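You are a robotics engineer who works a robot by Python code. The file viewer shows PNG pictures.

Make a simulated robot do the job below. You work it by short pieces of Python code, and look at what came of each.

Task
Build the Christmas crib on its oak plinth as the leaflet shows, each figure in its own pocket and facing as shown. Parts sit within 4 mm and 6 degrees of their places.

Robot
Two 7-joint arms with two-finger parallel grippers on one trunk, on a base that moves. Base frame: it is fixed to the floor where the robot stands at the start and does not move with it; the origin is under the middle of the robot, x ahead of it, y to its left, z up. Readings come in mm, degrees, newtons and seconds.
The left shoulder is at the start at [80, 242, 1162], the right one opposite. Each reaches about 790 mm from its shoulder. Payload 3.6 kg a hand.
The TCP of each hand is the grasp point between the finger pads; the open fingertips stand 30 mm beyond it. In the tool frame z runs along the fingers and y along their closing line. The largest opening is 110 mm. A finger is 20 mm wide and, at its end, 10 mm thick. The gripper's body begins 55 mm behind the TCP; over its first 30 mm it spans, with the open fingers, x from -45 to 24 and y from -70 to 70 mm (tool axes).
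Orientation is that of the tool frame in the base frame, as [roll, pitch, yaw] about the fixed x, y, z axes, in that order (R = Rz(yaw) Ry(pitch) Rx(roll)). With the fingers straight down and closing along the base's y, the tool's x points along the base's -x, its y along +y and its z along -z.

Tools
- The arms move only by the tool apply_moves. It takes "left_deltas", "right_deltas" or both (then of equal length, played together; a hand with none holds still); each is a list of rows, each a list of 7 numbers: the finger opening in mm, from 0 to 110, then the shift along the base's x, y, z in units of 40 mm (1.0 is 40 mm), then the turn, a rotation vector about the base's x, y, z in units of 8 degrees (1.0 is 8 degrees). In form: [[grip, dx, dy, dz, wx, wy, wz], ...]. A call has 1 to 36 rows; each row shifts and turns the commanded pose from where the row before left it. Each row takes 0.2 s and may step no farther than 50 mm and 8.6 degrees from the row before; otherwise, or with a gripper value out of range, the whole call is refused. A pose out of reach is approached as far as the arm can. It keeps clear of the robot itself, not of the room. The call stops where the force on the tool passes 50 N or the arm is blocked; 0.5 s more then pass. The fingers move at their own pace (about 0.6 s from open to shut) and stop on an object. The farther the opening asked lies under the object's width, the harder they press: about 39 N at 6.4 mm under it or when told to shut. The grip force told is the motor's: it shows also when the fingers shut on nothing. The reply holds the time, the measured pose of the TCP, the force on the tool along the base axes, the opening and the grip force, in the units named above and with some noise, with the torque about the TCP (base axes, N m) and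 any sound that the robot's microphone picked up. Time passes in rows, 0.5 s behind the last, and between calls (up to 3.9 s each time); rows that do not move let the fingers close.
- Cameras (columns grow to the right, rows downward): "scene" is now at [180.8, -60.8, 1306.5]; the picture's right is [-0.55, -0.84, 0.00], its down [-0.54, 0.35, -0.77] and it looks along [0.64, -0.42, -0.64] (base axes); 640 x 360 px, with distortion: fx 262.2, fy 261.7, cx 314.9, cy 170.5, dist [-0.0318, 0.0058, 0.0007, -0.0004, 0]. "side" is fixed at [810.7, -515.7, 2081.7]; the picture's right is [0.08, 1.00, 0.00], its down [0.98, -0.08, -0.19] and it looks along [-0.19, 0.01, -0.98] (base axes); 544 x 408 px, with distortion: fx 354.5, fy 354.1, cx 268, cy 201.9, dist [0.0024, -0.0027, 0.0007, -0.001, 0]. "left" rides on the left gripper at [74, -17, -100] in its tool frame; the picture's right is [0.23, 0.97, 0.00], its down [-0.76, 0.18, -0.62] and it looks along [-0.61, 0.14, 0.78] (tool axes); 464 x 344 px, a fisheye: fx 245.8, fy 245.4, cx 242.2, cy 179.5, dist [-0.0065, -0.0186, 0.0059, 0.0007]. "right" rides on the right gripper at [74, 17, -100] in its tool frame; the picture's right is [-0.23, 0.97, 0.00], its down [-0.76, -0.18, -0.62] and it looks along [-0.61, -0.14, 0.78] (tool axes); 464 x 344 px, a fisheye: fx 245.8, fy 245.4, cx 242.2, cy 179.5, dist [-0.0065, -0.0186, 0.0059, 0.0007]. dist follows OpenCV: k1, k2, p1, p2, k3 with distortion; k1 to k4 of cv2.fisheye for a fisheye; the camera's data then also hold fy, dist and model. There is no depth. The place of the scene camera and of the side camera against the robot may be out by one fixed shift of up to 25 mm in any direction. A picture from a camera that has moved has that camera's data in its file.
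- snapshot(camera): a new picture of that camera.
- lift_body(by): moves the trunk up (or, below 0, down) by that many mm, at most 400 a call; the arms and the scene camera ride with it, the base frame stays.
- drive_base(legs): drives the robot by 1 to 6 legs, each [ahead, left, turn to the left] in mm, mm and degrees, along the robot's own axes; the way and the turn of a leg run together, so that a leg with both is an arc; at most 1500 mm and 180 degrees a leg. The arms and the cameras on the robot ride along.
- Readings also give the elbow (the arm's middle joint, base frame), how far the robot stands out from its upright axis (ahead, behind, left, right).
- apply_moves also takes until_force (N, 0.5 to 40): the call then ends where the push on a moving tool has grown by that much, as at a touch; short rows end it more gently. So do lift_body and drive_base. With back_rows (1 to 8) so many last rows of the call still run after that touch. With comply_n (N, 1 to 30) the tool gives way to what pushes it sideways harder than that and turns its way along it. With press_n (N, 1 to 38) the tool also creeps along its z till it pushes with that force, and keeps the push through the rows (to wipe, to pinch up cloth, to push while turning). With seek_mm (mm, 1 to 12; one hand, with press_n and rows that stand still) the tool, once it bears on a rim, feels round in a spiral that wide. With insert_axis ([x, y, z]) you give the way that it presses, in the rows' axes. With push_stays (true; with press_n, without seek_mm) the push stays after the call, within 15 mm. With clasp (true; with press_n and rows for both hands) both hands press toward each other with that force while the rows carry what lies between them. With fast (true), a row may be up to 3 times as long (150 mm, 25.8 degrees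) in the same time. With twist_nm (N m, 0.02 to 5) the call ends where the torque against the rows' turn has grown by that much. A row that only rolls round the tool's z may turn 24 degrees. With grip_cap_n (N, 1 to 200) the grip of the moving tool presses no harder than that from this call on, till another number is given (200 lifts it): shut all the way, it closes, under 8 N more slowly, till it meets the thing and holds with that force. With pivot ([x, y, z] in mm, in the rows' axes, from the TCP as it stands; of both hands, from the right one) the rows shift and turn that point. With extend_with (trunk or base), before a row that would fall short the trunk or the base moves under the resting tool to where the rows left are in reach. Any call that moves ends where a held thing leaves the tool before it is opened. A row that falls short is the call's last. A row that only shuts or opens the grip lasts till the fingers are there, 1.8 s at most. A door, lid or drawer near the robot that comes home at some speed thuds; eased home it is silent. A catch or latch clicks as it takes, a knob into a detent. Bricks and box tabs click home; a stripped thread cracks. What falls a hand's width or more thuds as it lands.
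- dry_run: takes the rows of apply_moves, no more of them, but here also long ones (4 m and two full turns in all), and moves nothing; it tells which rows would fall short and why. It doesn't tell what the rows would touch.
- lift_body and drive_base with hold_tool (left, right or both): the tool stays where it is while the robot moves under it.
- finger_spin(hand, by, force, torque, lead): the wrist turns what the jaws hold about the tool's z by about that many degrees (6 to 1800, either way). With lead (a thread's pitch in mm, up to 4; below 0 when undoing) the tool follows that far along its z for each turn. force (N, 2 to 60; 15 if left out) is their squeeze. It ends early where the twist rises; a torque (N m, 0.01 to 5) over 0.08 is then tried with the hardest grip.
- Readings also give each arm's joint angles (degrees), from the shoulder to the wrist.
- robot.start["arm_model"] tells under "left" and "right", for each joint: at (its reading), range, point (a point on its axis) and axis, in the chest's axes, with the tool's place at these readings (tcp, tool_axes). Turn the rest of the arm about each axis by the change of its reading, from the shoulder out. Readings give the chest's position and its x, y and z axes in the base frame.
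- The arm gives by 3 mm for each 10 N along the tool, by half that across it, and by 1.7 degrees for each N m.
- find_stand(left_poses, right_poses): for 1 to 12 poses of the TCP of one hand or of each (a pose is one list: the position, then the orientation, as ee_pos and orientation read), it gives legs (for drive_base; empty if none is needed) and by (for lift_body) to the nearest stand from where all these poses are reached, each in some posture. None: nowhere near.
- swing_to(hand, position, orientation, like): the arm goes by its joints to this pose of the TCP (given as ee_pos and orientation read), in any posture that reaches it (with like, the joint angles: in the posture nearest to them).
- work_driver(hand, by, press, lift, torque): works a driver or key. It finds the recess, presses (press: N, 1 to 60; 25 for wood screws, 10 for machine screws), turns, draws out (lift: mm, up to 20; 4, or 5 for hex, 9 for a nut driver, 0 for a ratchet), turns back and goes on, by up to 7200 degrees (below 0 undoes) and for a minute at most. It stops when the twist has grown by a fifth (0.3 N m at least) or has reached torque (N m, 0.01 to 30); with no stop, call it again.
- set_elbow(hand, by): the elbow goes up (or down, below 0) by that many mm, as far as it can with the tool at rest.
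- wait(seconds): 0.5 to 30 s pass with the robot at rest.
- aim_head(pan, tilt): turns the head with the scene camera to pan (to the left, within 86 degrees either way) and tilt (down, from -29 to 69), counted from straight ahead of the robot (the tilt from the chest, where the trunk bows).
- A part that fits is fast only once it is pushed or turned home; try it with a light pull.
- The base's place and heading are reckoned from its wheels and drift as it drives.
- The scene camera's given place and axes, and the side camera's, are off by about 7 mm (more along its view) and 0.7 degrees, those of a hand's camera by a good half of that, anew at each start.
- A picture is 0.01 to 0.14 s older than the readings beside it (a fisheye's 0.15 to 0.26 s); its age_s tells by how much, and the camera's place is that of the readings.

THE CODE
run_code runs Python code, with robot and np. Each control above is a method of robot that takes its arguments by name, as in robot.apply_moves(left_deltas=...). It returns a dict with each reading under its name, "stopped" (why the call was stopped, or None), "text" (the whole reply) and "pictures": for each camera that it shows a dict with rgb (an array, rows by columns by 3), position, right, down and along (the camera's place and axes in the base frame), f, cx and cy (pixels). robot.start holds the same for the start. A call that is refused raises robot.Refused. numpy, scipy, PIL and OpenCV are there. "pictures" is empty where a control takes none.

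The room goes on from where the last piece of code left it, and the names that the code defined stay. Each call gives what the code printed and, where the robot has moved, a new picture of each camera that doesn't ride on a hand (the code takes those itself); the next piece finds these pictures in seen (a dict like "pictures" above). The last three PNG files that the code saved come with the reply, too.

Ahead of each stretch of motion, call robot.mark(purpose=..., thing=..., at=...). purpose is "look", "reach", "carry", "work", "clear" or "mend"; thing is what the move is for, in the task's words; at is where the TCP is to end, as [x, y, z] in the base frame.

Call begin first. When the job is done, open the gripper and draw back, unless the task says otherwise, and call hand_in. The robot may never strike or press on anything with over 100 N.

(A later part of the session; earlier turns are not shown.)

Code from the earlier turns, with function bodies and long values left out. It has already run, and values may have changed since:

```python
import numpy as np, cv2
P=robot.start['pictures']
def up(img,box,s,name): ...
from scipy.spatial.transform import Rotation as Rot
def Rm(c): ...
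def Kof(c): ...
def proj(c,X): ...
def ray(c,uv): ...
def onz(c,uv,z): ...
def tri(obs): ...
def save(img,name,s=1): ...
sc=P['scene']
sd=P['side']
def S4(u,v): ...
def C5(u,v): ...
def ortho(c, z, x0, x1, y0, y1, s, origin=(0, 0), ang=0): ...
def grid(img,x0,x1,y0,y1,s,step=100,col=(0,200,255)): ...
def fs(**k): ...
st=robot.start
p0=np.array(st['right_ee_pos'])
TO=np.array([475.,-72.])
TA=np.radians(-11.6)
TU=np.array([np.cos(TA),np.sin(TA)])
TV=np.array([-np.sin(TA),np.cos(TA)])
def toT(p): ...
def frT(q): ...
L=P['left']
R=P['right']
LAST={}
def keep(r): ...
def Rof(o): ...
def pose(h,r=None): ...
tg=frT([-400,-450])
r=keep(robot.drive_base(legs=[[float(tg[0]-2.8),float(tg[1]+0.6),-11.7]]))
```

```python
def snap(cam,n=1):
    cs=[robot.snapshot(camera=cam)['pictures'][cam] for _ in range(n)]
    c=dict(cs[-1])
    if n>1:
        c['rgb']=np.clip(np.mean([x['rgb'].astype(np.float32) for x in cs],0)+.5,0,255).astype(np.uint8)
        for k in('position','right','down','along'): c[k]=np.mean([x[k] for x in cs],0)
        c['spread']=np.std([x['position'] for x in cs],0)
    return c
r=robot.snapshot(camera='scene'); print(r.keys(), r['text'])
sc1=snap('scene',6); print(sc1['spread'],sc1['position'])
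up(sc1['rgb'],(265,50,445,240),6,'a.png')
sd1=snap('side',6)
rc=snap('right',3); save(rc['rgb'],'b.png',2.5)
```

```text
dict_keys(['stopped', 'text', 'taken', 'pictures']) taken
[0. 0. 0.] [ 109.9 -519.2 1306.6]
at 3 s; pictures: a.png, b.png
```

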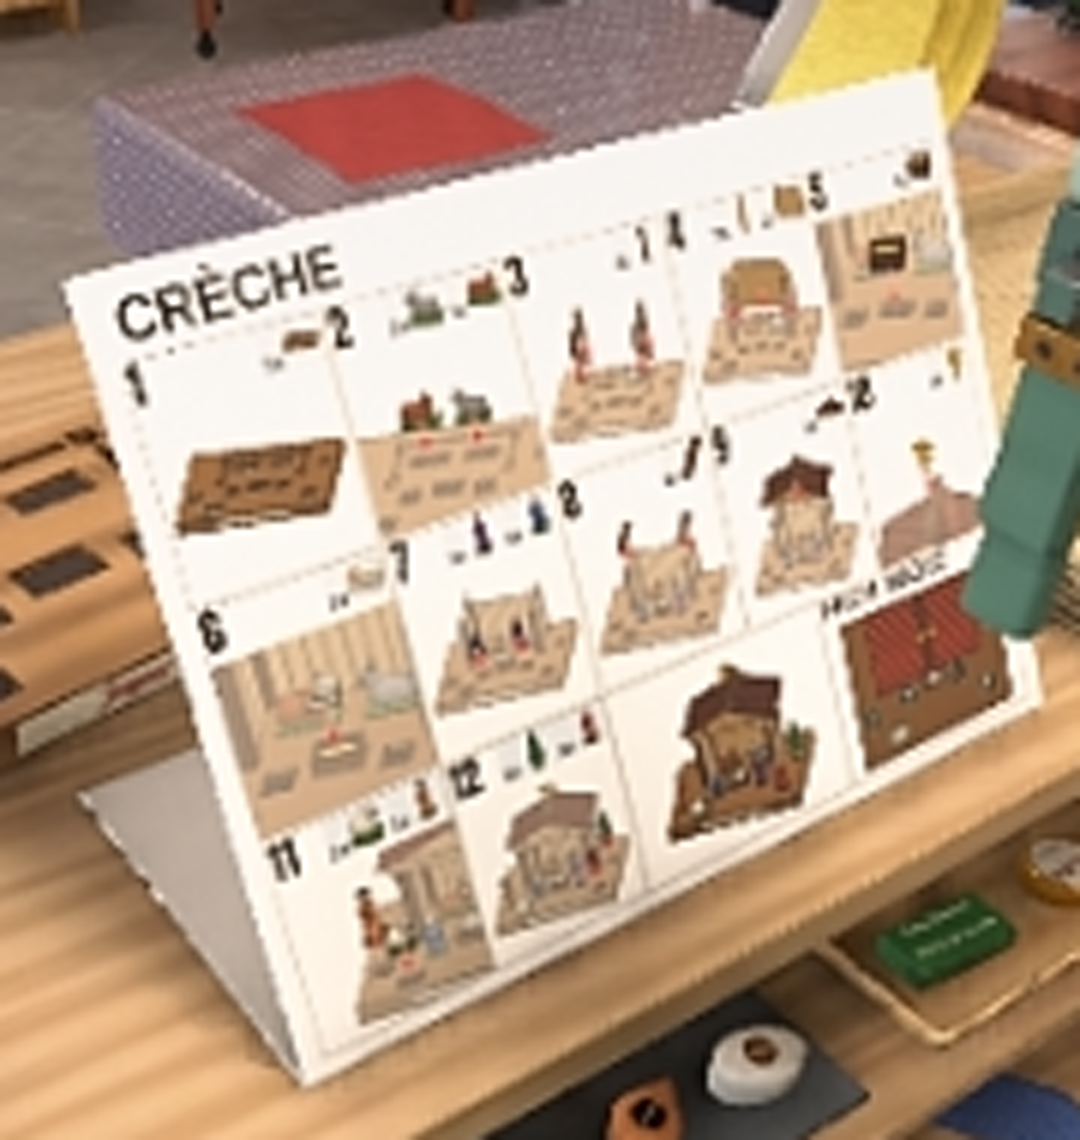

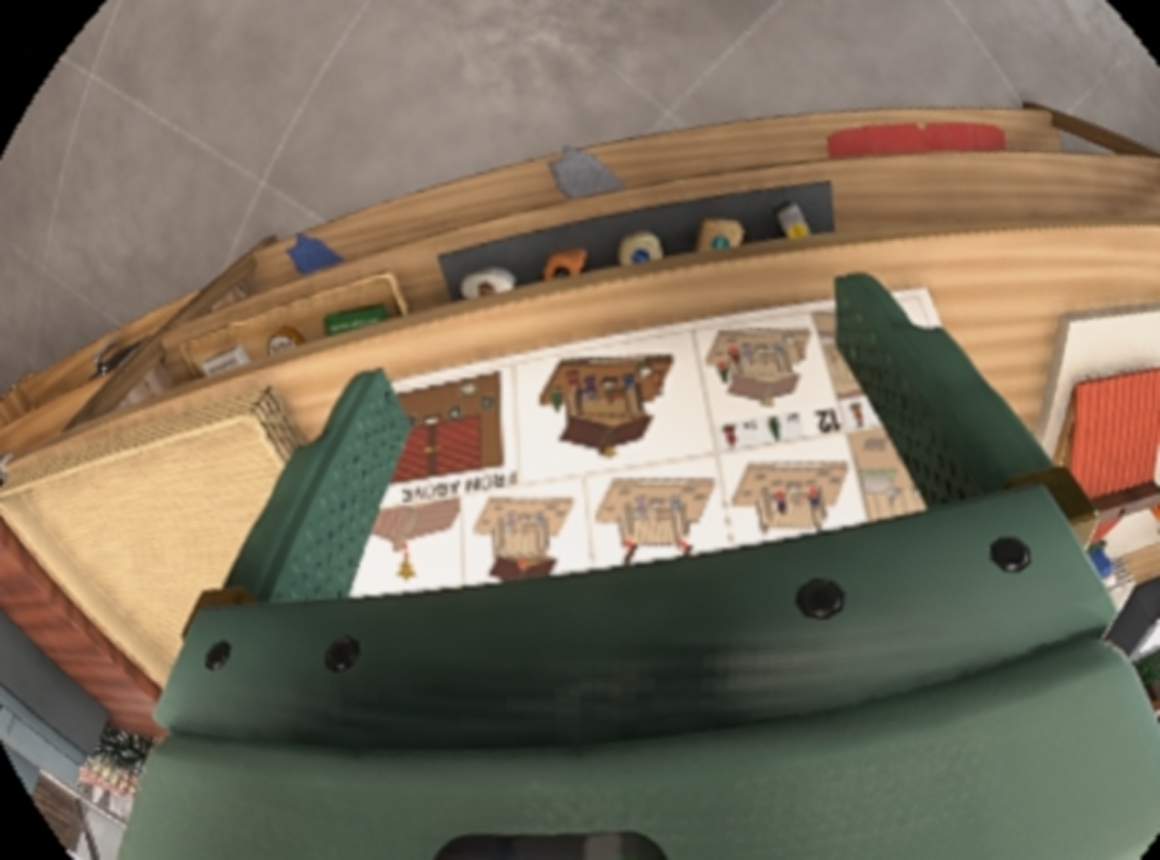

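```python
from scipy.optimize import least_squares
def Z(box,s): return lambda u,v:(box[0]+(u+.5)/s-.5,box[1]+(v+.5)/s-.5)
z6=Z((265,50),6)
uv=np.array([z6(304,1088),z6(1042,703),z6(932,68),z6(62,283)])
def leaf(p):
    O=p[:3]; a=p[3]; t=p[4]; W,H=p[5:7]
    U=np.array([np.cos(a),np.sin(a),0]); V=np.array([-np.sin(a),np.cos(a),0])
    e1=-V; e2=np.sin(t)*U+np.cos(t)*np.array([0,0,1.]); n=np.cross(e1,e2)
    return O,e1,e2,n,np.array([O,O+W*e1,O+W*e1+H*e2,O+H*e2])
def f(p):
    C=leaf(p)[4]
    return np.r_[(proj(sc1,C)-uv).ravel(),(proj(rc,C[0])[0]-[927/2.5,289/2.5])*.5,(p[2]-826)/10]
s=least_squares(f,[361,-777,830,TA,.5,420,297]); print(s.x,np.degrees(s.x[3:5]),s.fun)
LO,LE1,LE2,LN,LC=leaf(s.x); print([toT(c) for c in LC],LN)
def rect(c,s=2.5,a0=0,a1=430,b0=0,b1=310,O=None):
    O=LO if O is None else O
    A,B=np.meshgrid(np.arange(a0,a1,1/s),np.arange(b1,b0,-1/s))
    X=O+A.reshape(-1,1)*LE1+B.reshape(-1,1)*LE2
    q=proj(c,X).astype(np.float32)
    return cv2.remap(c['rgb'],q[:,0].reshape(A.shape),q[:,1].reshape(A.shape),cv2.INTER_LANCZOS4)
save(rect(sc1),'a.png'); save(rect(rc),'b.png')
```

```text
[ 356.92 -764.07  841.79   -0.21    0.52  411.43  291.48] [-11.85  29.82] [ 0.35  0.68 -0.11  0.17  0.15 -0.11 -0.26  0.14 -0.42  1.13  1.58]
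[array([  23.49, -701.68,  841.79]), array([   21.72, -1113.11,   841.79]), array([  166.68, -1113.73,  1094.67]), array([ 168.45, -702.3 , 1094.67])] [-0.85  0.18  0.5 ]
at 3 s; pictures: a.png, b.png
```

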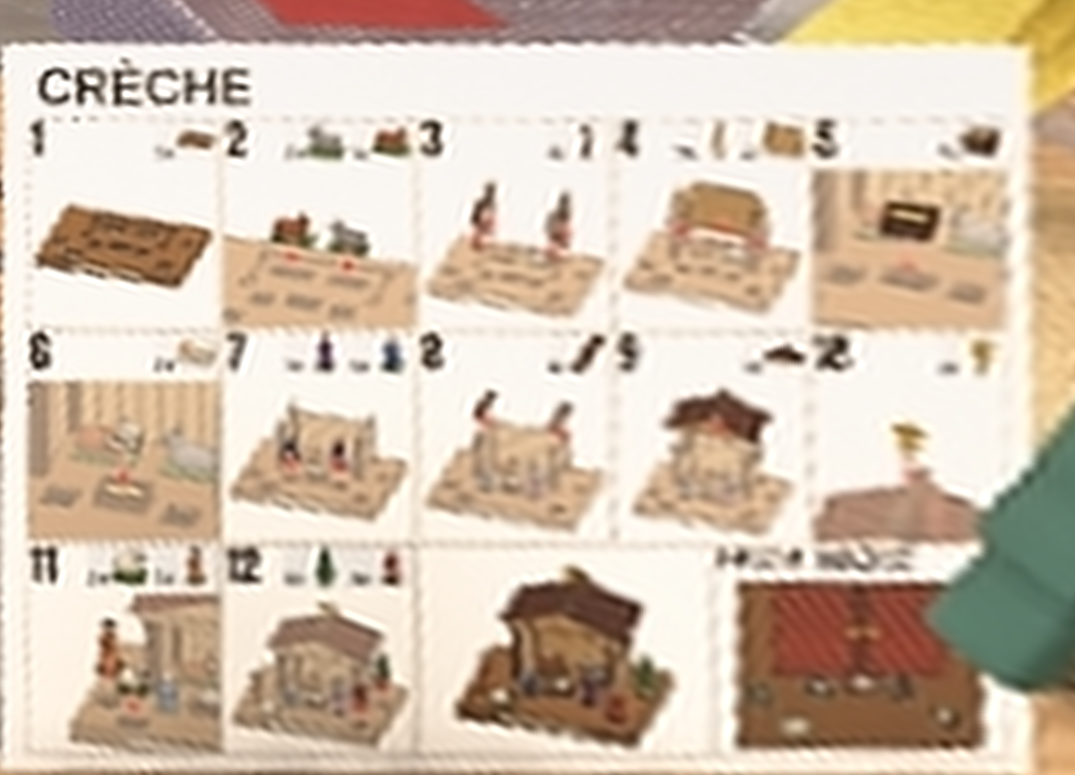

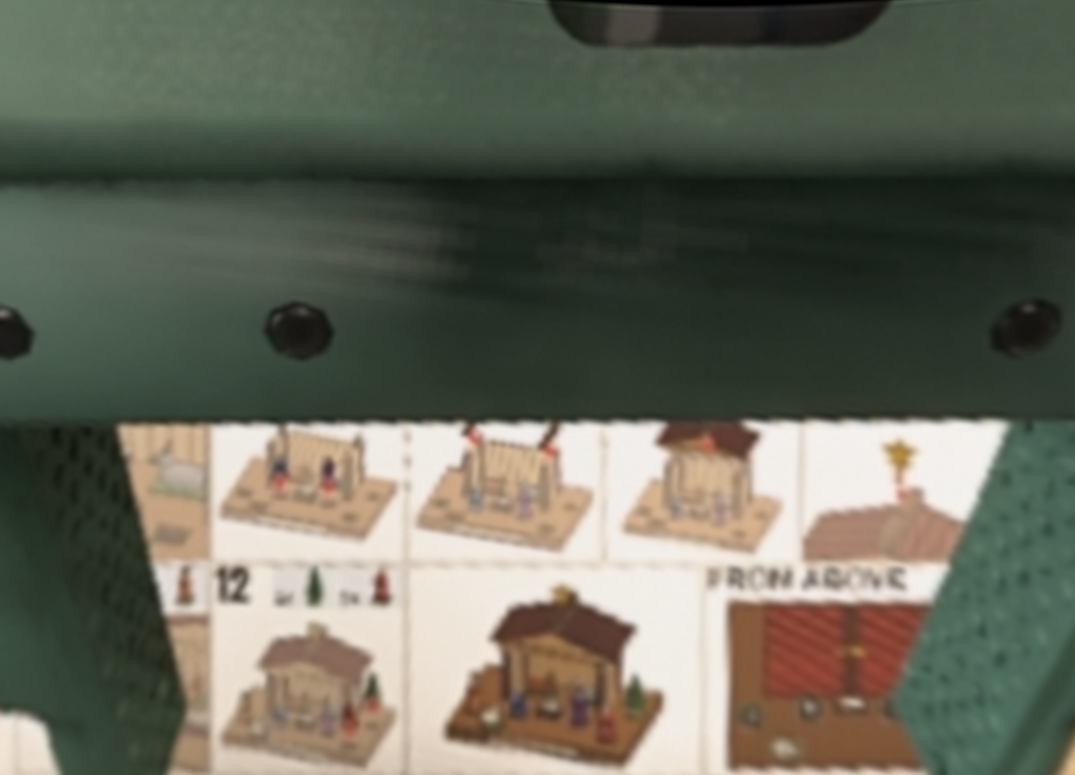

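```python
from scipy.spatial.transform import Slerp
CMD={}
def sync(h):
    p,R=pose(h); CMD[h]=[p,R,CMD[h][2] if h in CMD else 110.]
sync('left'); sync('right')
def plan(h,wps,smooth=2,start=None):
    """wps: list of dict(p,R,g,v,w). returns list of (p,R,g) per row"""
    p,R,g=start or CMD[h]
    T=[0.];Ps=[np.array(p,float)];Rs=[R];Gs=[g]
    for w in wps:
        p2=np.array(w.get('p',Ps[-1]),float);R2=w.get('R',Rs[-1]);g2=w.get('g',Gs[-1])
        ang=np.degrees(np.linalg.norm(Rot.from_matrix(R2@Rs[-1].T).as_rotvec()))
        n=max(np.linalg.norm(p2-Ps[-1])/w.get('v',40),ang/w.get('w',8.0),w.get('n',0),1e-3)
        T.append(T[-1]+n);Ps.append(p2);Rs.append(R2);Gs.append(g2)
    N=max(1,int(np.ceil(T[-1]-1e-6))); T=np.array(T)*N/T[-1]
    sub=10; t=np.arange(0,N*sub+1)/sub
    pp=np.array([np.interp(t,T,np.array(Ps)[:,i]) for i in range(3)]).T
    gg=np.interp(t,T,Gs)
    q=Slerp(T,Rot.from_matrix(Rs))(np.clip(t,T[0],T[-1])).as_quat()
    for i in range(1,len(q)):
        if q[i]@q[i-1]<0: q[i]*=-1
    A=np.c_[pp,q,gg]
    if smooth:
        k=smooth*sub
        A=np.vstack([np.repeat(A[:1],k,0),A,np.repeat(A[-1:],k,0)])
        ker=np.ones(k+1)/(k+1)
        A=np.array([np.convolve(A[:,i],ker,'valid') for i in range(8)]).T
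    A=A[sub::sub]
    return [(a[:3],Rot.from_quat(a[3:7]).as_matrix(),float(np.clip(a[7],0,110))) for a in A]
def rows_of(h,path,start=None):
    p,R,g=start or CMD[h]; rows=[]
    for p2,R2,g2 in path:
        rows.append([round(g2,2),*((p2-p)/40).tolist(),*(np.degrees(Rot.from_matrix(R2@R.T).as_rotvec())/8).tolist()]); p,R=p2,R2
    return rows
def brief(h,r):
    p,R=pose(h,r); e=p-CMD[h][0]; er=np.degrees(Rot.from_matrix(R@CMD[h][1].T).as_rotvec())
    print(f"t={r['t']} stop={r['stopped']} p={p} err={e} rerr={er} F={r[h+'_force']} tq={r[h+'_torque']} w={r[h+'_grip_width']} gf={r[h+'_grasp_force']}")
    print('   q',r[h+'_joint angles'],'elb',r[h+'_elbow'],'chest',r['chest position'])
    extra=[k for k in r if k not in robot.start and k!='pictures']
    for k in extra: print('   ',k,r[k])
def run(h,path,quiet=False,**kw):
    rows=rows_of(h,path)
    r=None
    for i in range(0,len(rows),36):
        r=keep(robot.apply_moves(**{h+'_deltas':rows[i:i+36]},**kw))
        CMD[h]=list(path[min(i+36,len(rows))-1])
        if r['stopped']: break
    if not quiet: brief(h,r)
    if r['stopped']: sync(h)
    return r
def go(h,wps,smooth=2,**kw): return run(h,plan(h,wps,smooth),**kw)
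def dry(h,wps,smooth=2):
    rows=rows_of(h,plan(h,wps,smooth)); print(len(rows),'rows',robot.dry_run(**{h+'_deltas':rows[:36]})['text'])
CAMT={'right':np.array([74,17,-100.]),'left':np.array([74,-17,-100.])}
def leafview(a,b,d=178,beta=24):
    tgt=LO+a*LE1+b*LE2; B=np.radians(beta)
    z=-LN*np.cos(B)-LE2*np.sin(B); y=-LE1; x=np.cross(y,z)
    R=np.c_[x,y,z]; cam=tgt+LN*d
    return dict(p=cam-R@CAMT['right'],R=R)
VW=[leafview(335,50),leafview(225,55),leafview(95,55),leafview(85,135),leafview(125,210)]
for w in VW:
    tips=[w['p']+w['R']@np.array([sx*10,sy*60,30]) for sx in(-1,1) for sy in(-1,1)]
    body=[w['p']+w['R']@np.array([-45,sy*70,-55]) for sy in(-1,1)]
    print(toT(w['p']),'tip clear',min((t-LO)@LN for t in tips),'tip z',min(t[2] for t in tips),'body',min((t-LO)@LN for t in body))
dry('right',VW)
```

```text
[   11.18 -1053.63   936.66] tip clear 25.07321248809474 tip z 906.5373842812544 body 88.48879388006277
[  14.14 -943.64  940.99] tip clear 25.07321248809466 tip z 910.8751584865208 body 88.4887938800627
[  14.7  -813.64  940.99] tip clear 25.073212488094654 tip z 910.8751584865208 body 88.48879388006269
[  54.53 -803.81 1010.4 ] tip clear 25.073212488094768 tip z 980.2795457707858 body 88.48879388006276
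[  91.65 -843.97 1075.47] tip clear 25.07321248809478 tip z 1045.3461588497842 body 88.48879388006279
19 rows every row is in reach
at 3 s; pictures: scene, side
```

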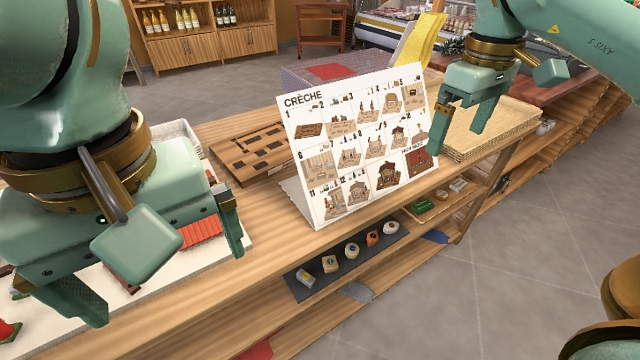

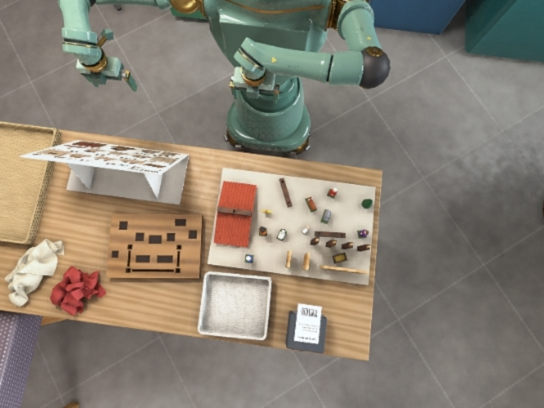

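```python
def mark(purpose,thing,p): robot.mark(purpose=purpose,thing=thing,at=[round(float(x),1) for x in p])
mark('look','leaflet',VW[0]['p'])
r=go('right',[VW[0]]); print(r['pictures'].keys())
LV=[snap('right',6)]
print(LV[0]['spread'])
save(LV[0]['rgb'],'a.png',2.5); save(rect(LV[0],7,250,420,0,150),'b.png')
```

```text
t=5.6 stop=None p=[  274.7 -1107.    936.3] err=[ 0.61 -0.64 -0.36] rerr=[-0.18  0.32  0.07] F=[0.1, -0.2, 0.3] tq=[-0.02, 0.0, -0.03] w=109.8 gf=0.0
   q [57.8, 98.3, -67.2, 93.8, 108.3, -40.9, 5.0] elb [-93.2, -985.2, 1183.0] chest [4.2, -437.6, 1164.0]
    right joints allow a turn about the tool's z of [170.0, -170.0]
dict_keys([])
[0. 0. 0.]
at 6 s; pictures: scene, side, a.png, b.png
```

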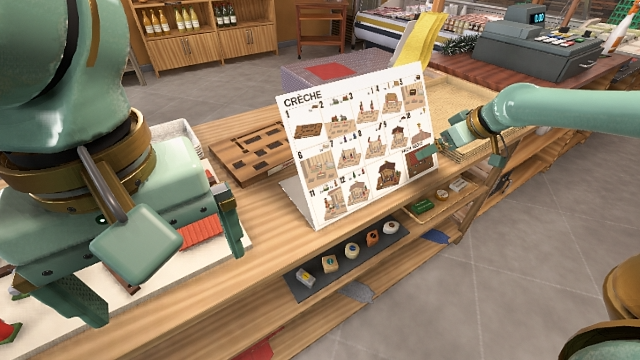

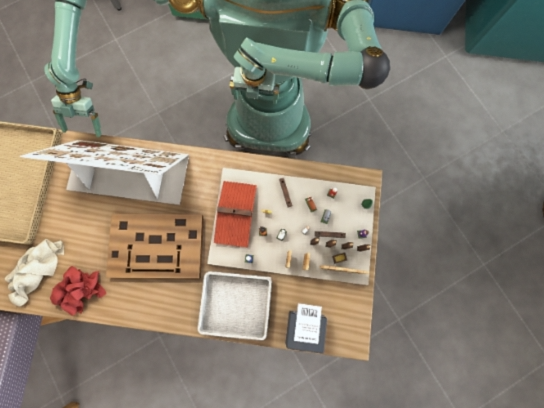

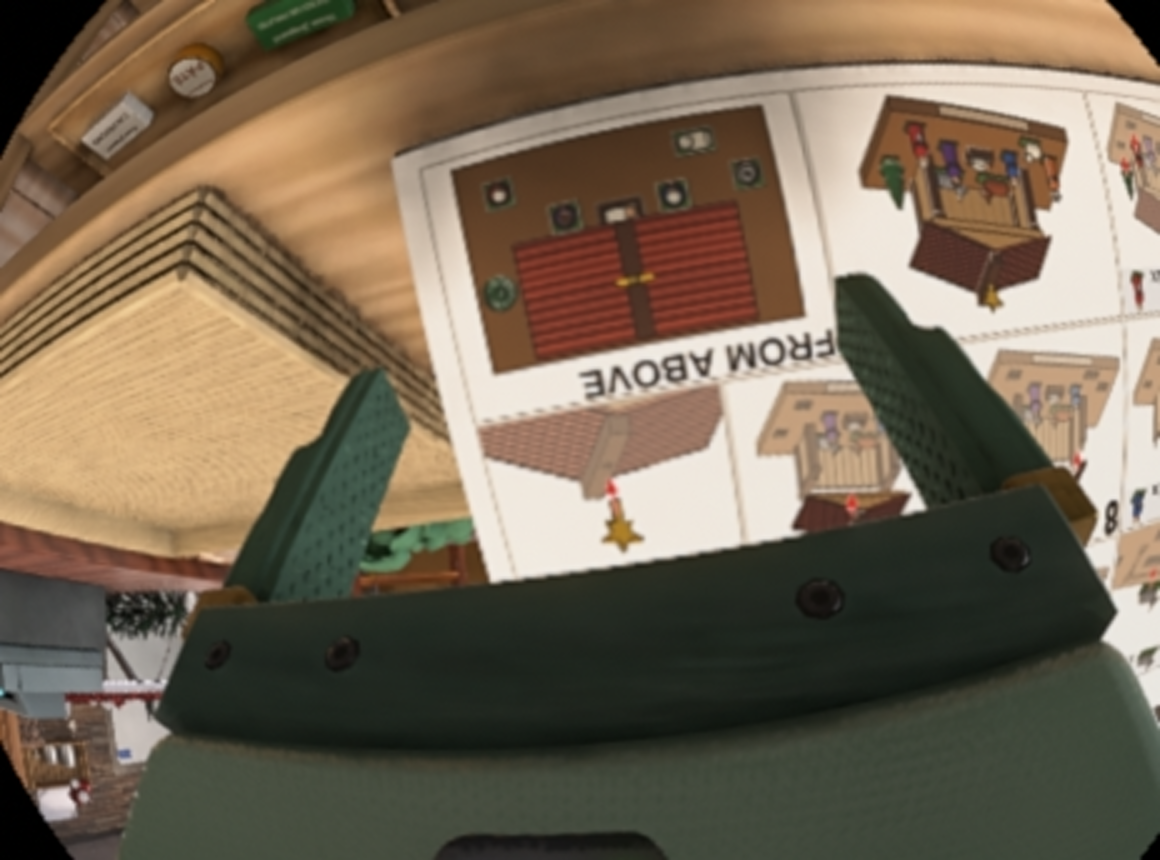

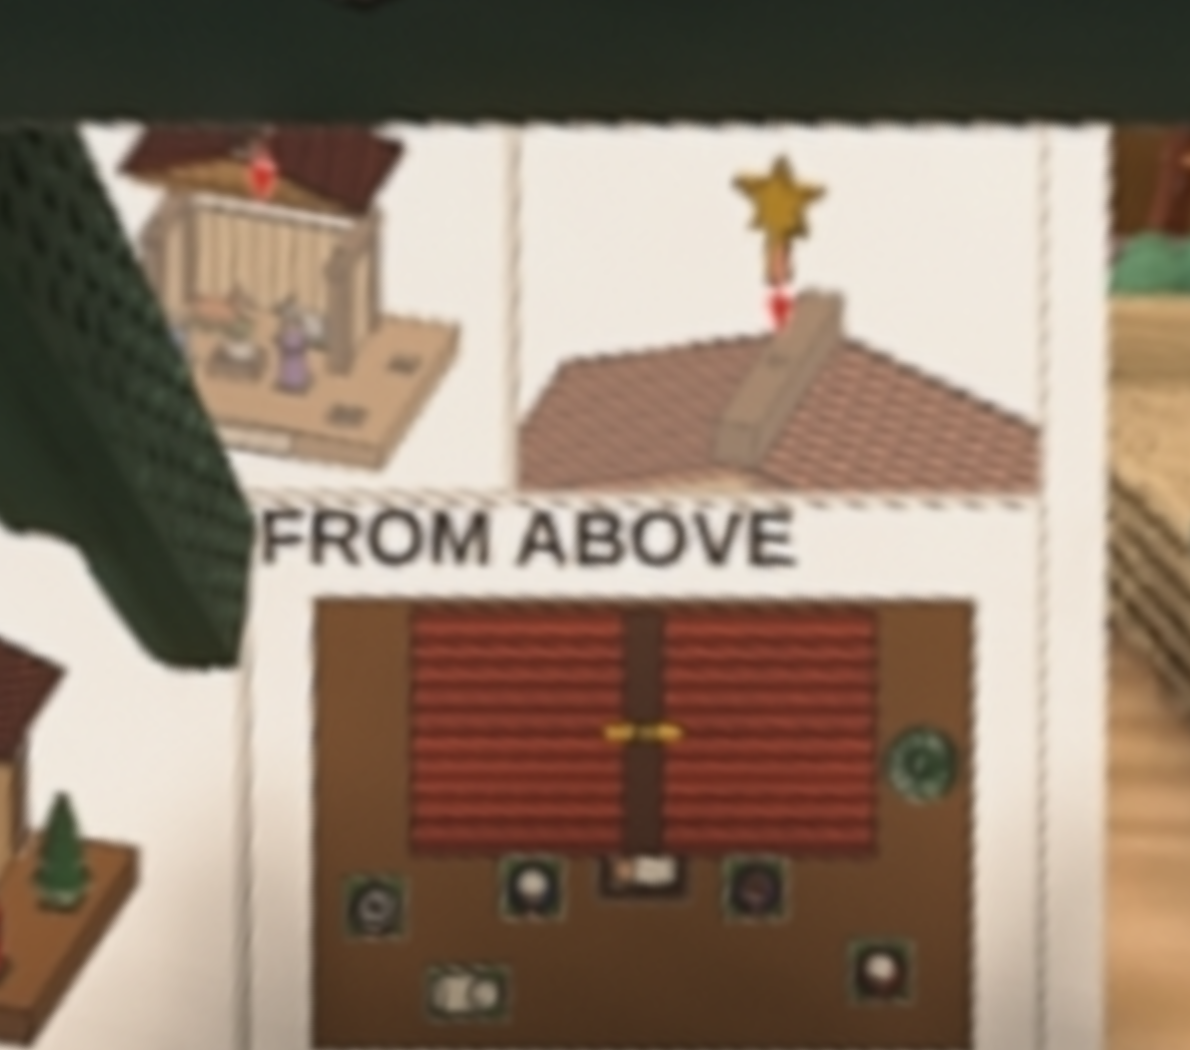

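```python
def sharpen(img,sig=1.0,k=0.01):
    out=np.zeros(img.shape,np.float32); pad=16
    im=cv2.copyMakeBorder(img,pad,pad,pad,pad,cv2.BORDER_REFLECT).astype(np.float32)
    fy=np.fft.fftfreq(im.shape[0])[:,None]; fx=np.fft.fftfreq(im.shape[1])[None]
    H=np.exp(-2*np.pi**2*sig**2*(fx**2+fy**2)); G=H/(H*H+k)*(1+k)
    for i in range(3): out[...,i]=np.real(np.fft.ifft2(np.fft.fft2(im[...,i])*G))[pad:-pad,pad:-pad]
    return np.clip(out,0,255).astype(np.uint8)
def sh(c,sig=.8,k=.02,gam=1):
    d=dict(c); d['rgb']=sharpen(c['rgb'],sig,k)
    if gam!=1: d['rgb']=(255*(d['rgb']/255.)**gam).astype(np.uint8)
    return d
LV[0]=snap('right',12)
save(rect(sh(LV[0],gam=.7),12,290,395,-5,70),'a.png')
mark('look','leaflet',VW[1]['p'])
VW[1]=leafview(222,50,170)
r=go('right',[VW[1]])
LV.append(snap('right',12))
save(rect(sh(LV[1],gam=.7),12,170,280,-5,85),'b.png')
save(rect(sh(LV[1]),6,80,300,-5,165),'c.png')
```

```text
t=6.9 stop=None p=[ 303.  -996.7  932.8] err=[-1.08  0.49  0.12] rerr=[-0.06  0.09 -0.21] F=[0.4, -0.1, -0.4] tq=[-0.01, 0.0, 0.02] w=109.8 gf=0.0
   q [54.9, 96.3, -63.3, 114.5, 79.2, -45.6, 44.0] elb [-81.9, -986.3, 1177.3] chest [4.3, -437.6, 1164.0]
    right joints allow a turn about the tool's z of [130.0, -210.0]
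at 7 s; pictures: scene, side, a.png, b.png, c.png
```

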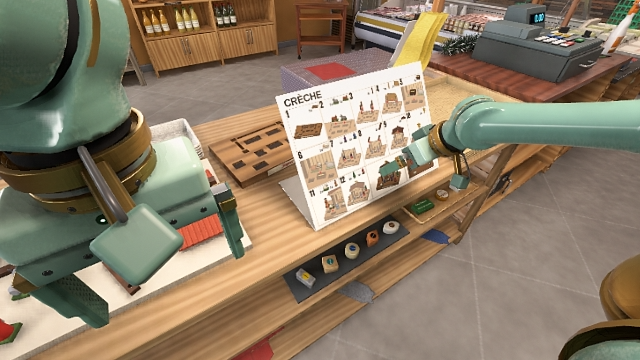

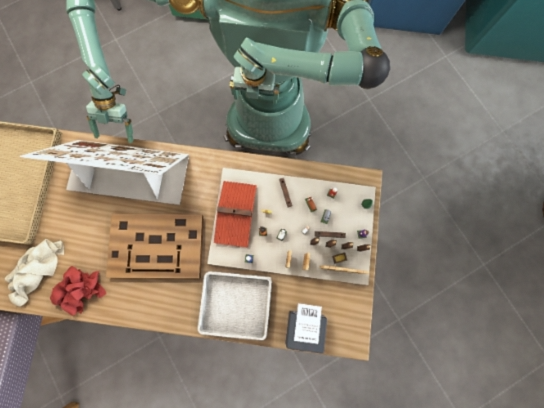

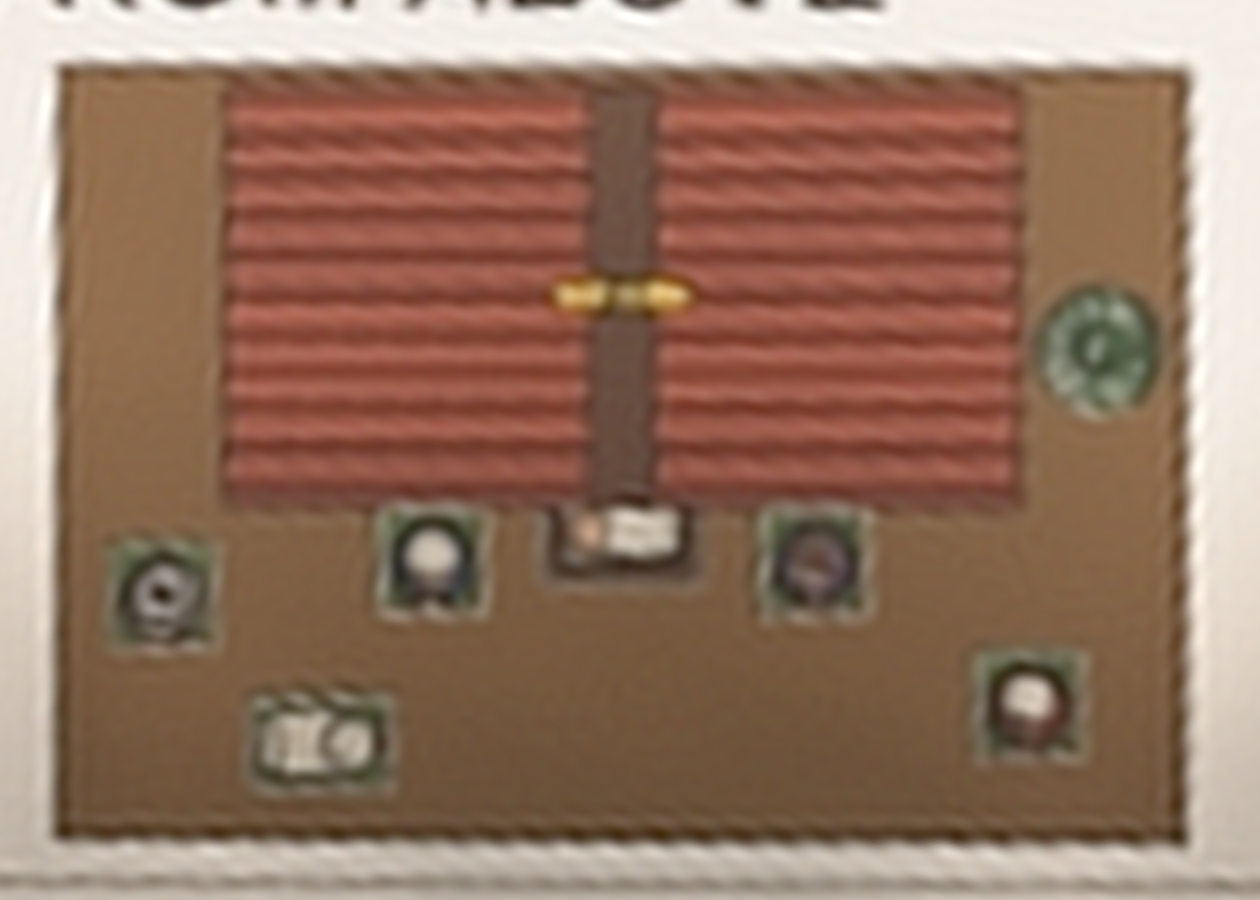

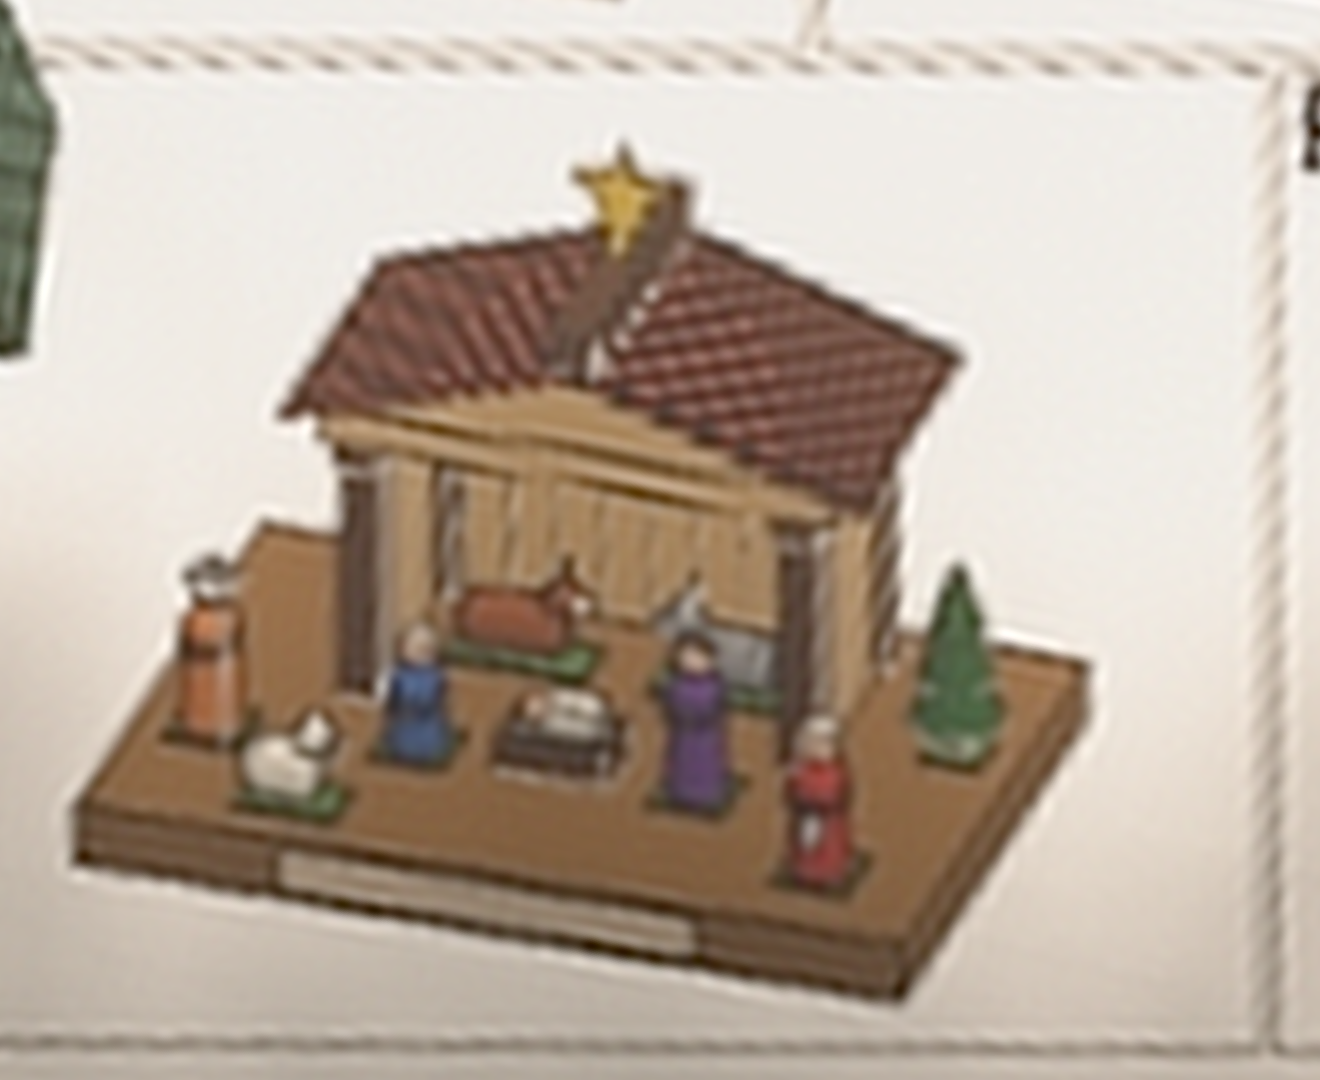

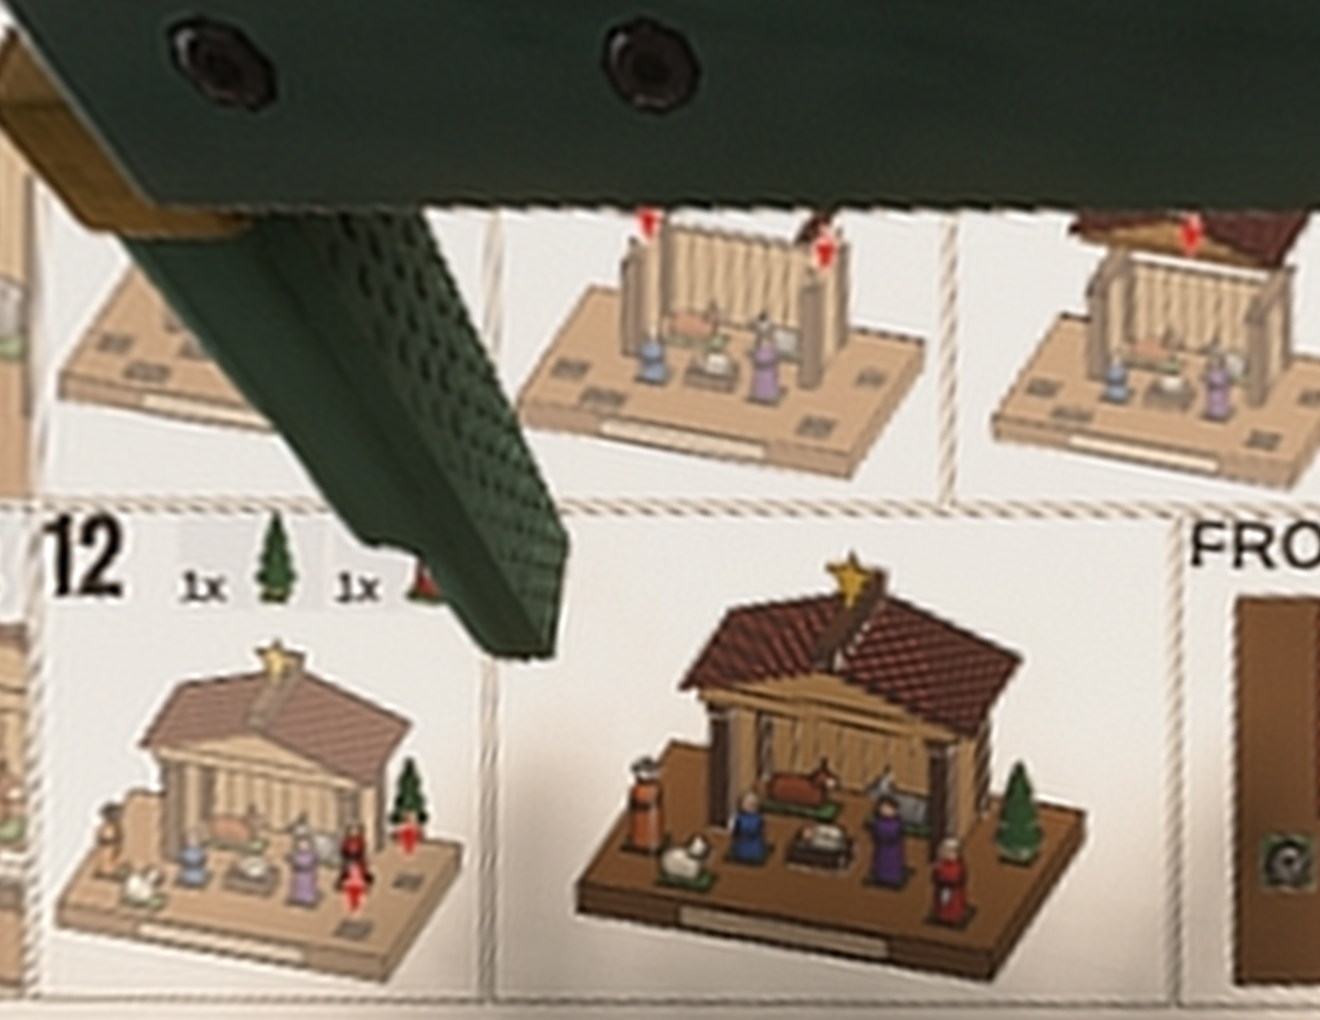

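```python
w=leafview(75,72,170); mark('look','leaflet',w['p'])
r=go('right',[w]); LV.append(snap('right',12))
save(rect(sh(LV[2]),8,0,165,-5,165),'a.png')
w=leafview(215,185,172); mark('look','leaflet',w['p'])
r=go('right',[w]); LV.append(snap('right',12))
save(rect(sh(LV[3]),6,85,335,85,275),'b.png')
```

```text
t=8.4 stop=None p=[ 344.7 -854.8  953. ] err=[-0.26  0.77  1.24] rerr=[-0.06  0.09 -0.21] F=[0.3, -0.5, 1.5] tq=[-0.01, -0.01, 0.03] w=109.8 gf=0.0
   q [63.6, 79.0, -62.7, 130.2, 71.9, -78.1, 79.7] elb [-7.4, -987.7, 1118.3] chest [4.4, -437.7, 1163.5]
    right joints allow a turn about the tool's z of [90.0, -250.0]
t=10.2 stop=None p=[  370.6 -1002.8  1049.7] err=[ 1.07  0.97 -1.09] rerr=[ 0.27  0.12 -0.08] F=[-0.7, 0.1, -1.0] tq=[0.01, 0.03, -0.02] w=109.8 gf=0.1
   q [72.5, 83.2, -52.5, 103.5, 99.4, -79.1, 43.8] elb [-24.2, -993.6, 1152.8] chest [4.5, -437.7, 1163.5]
    right joints allow a turn about the tool's z of [120.0, -210.0]
at 10 s; pictures: scene, side, a.png, b.png
```

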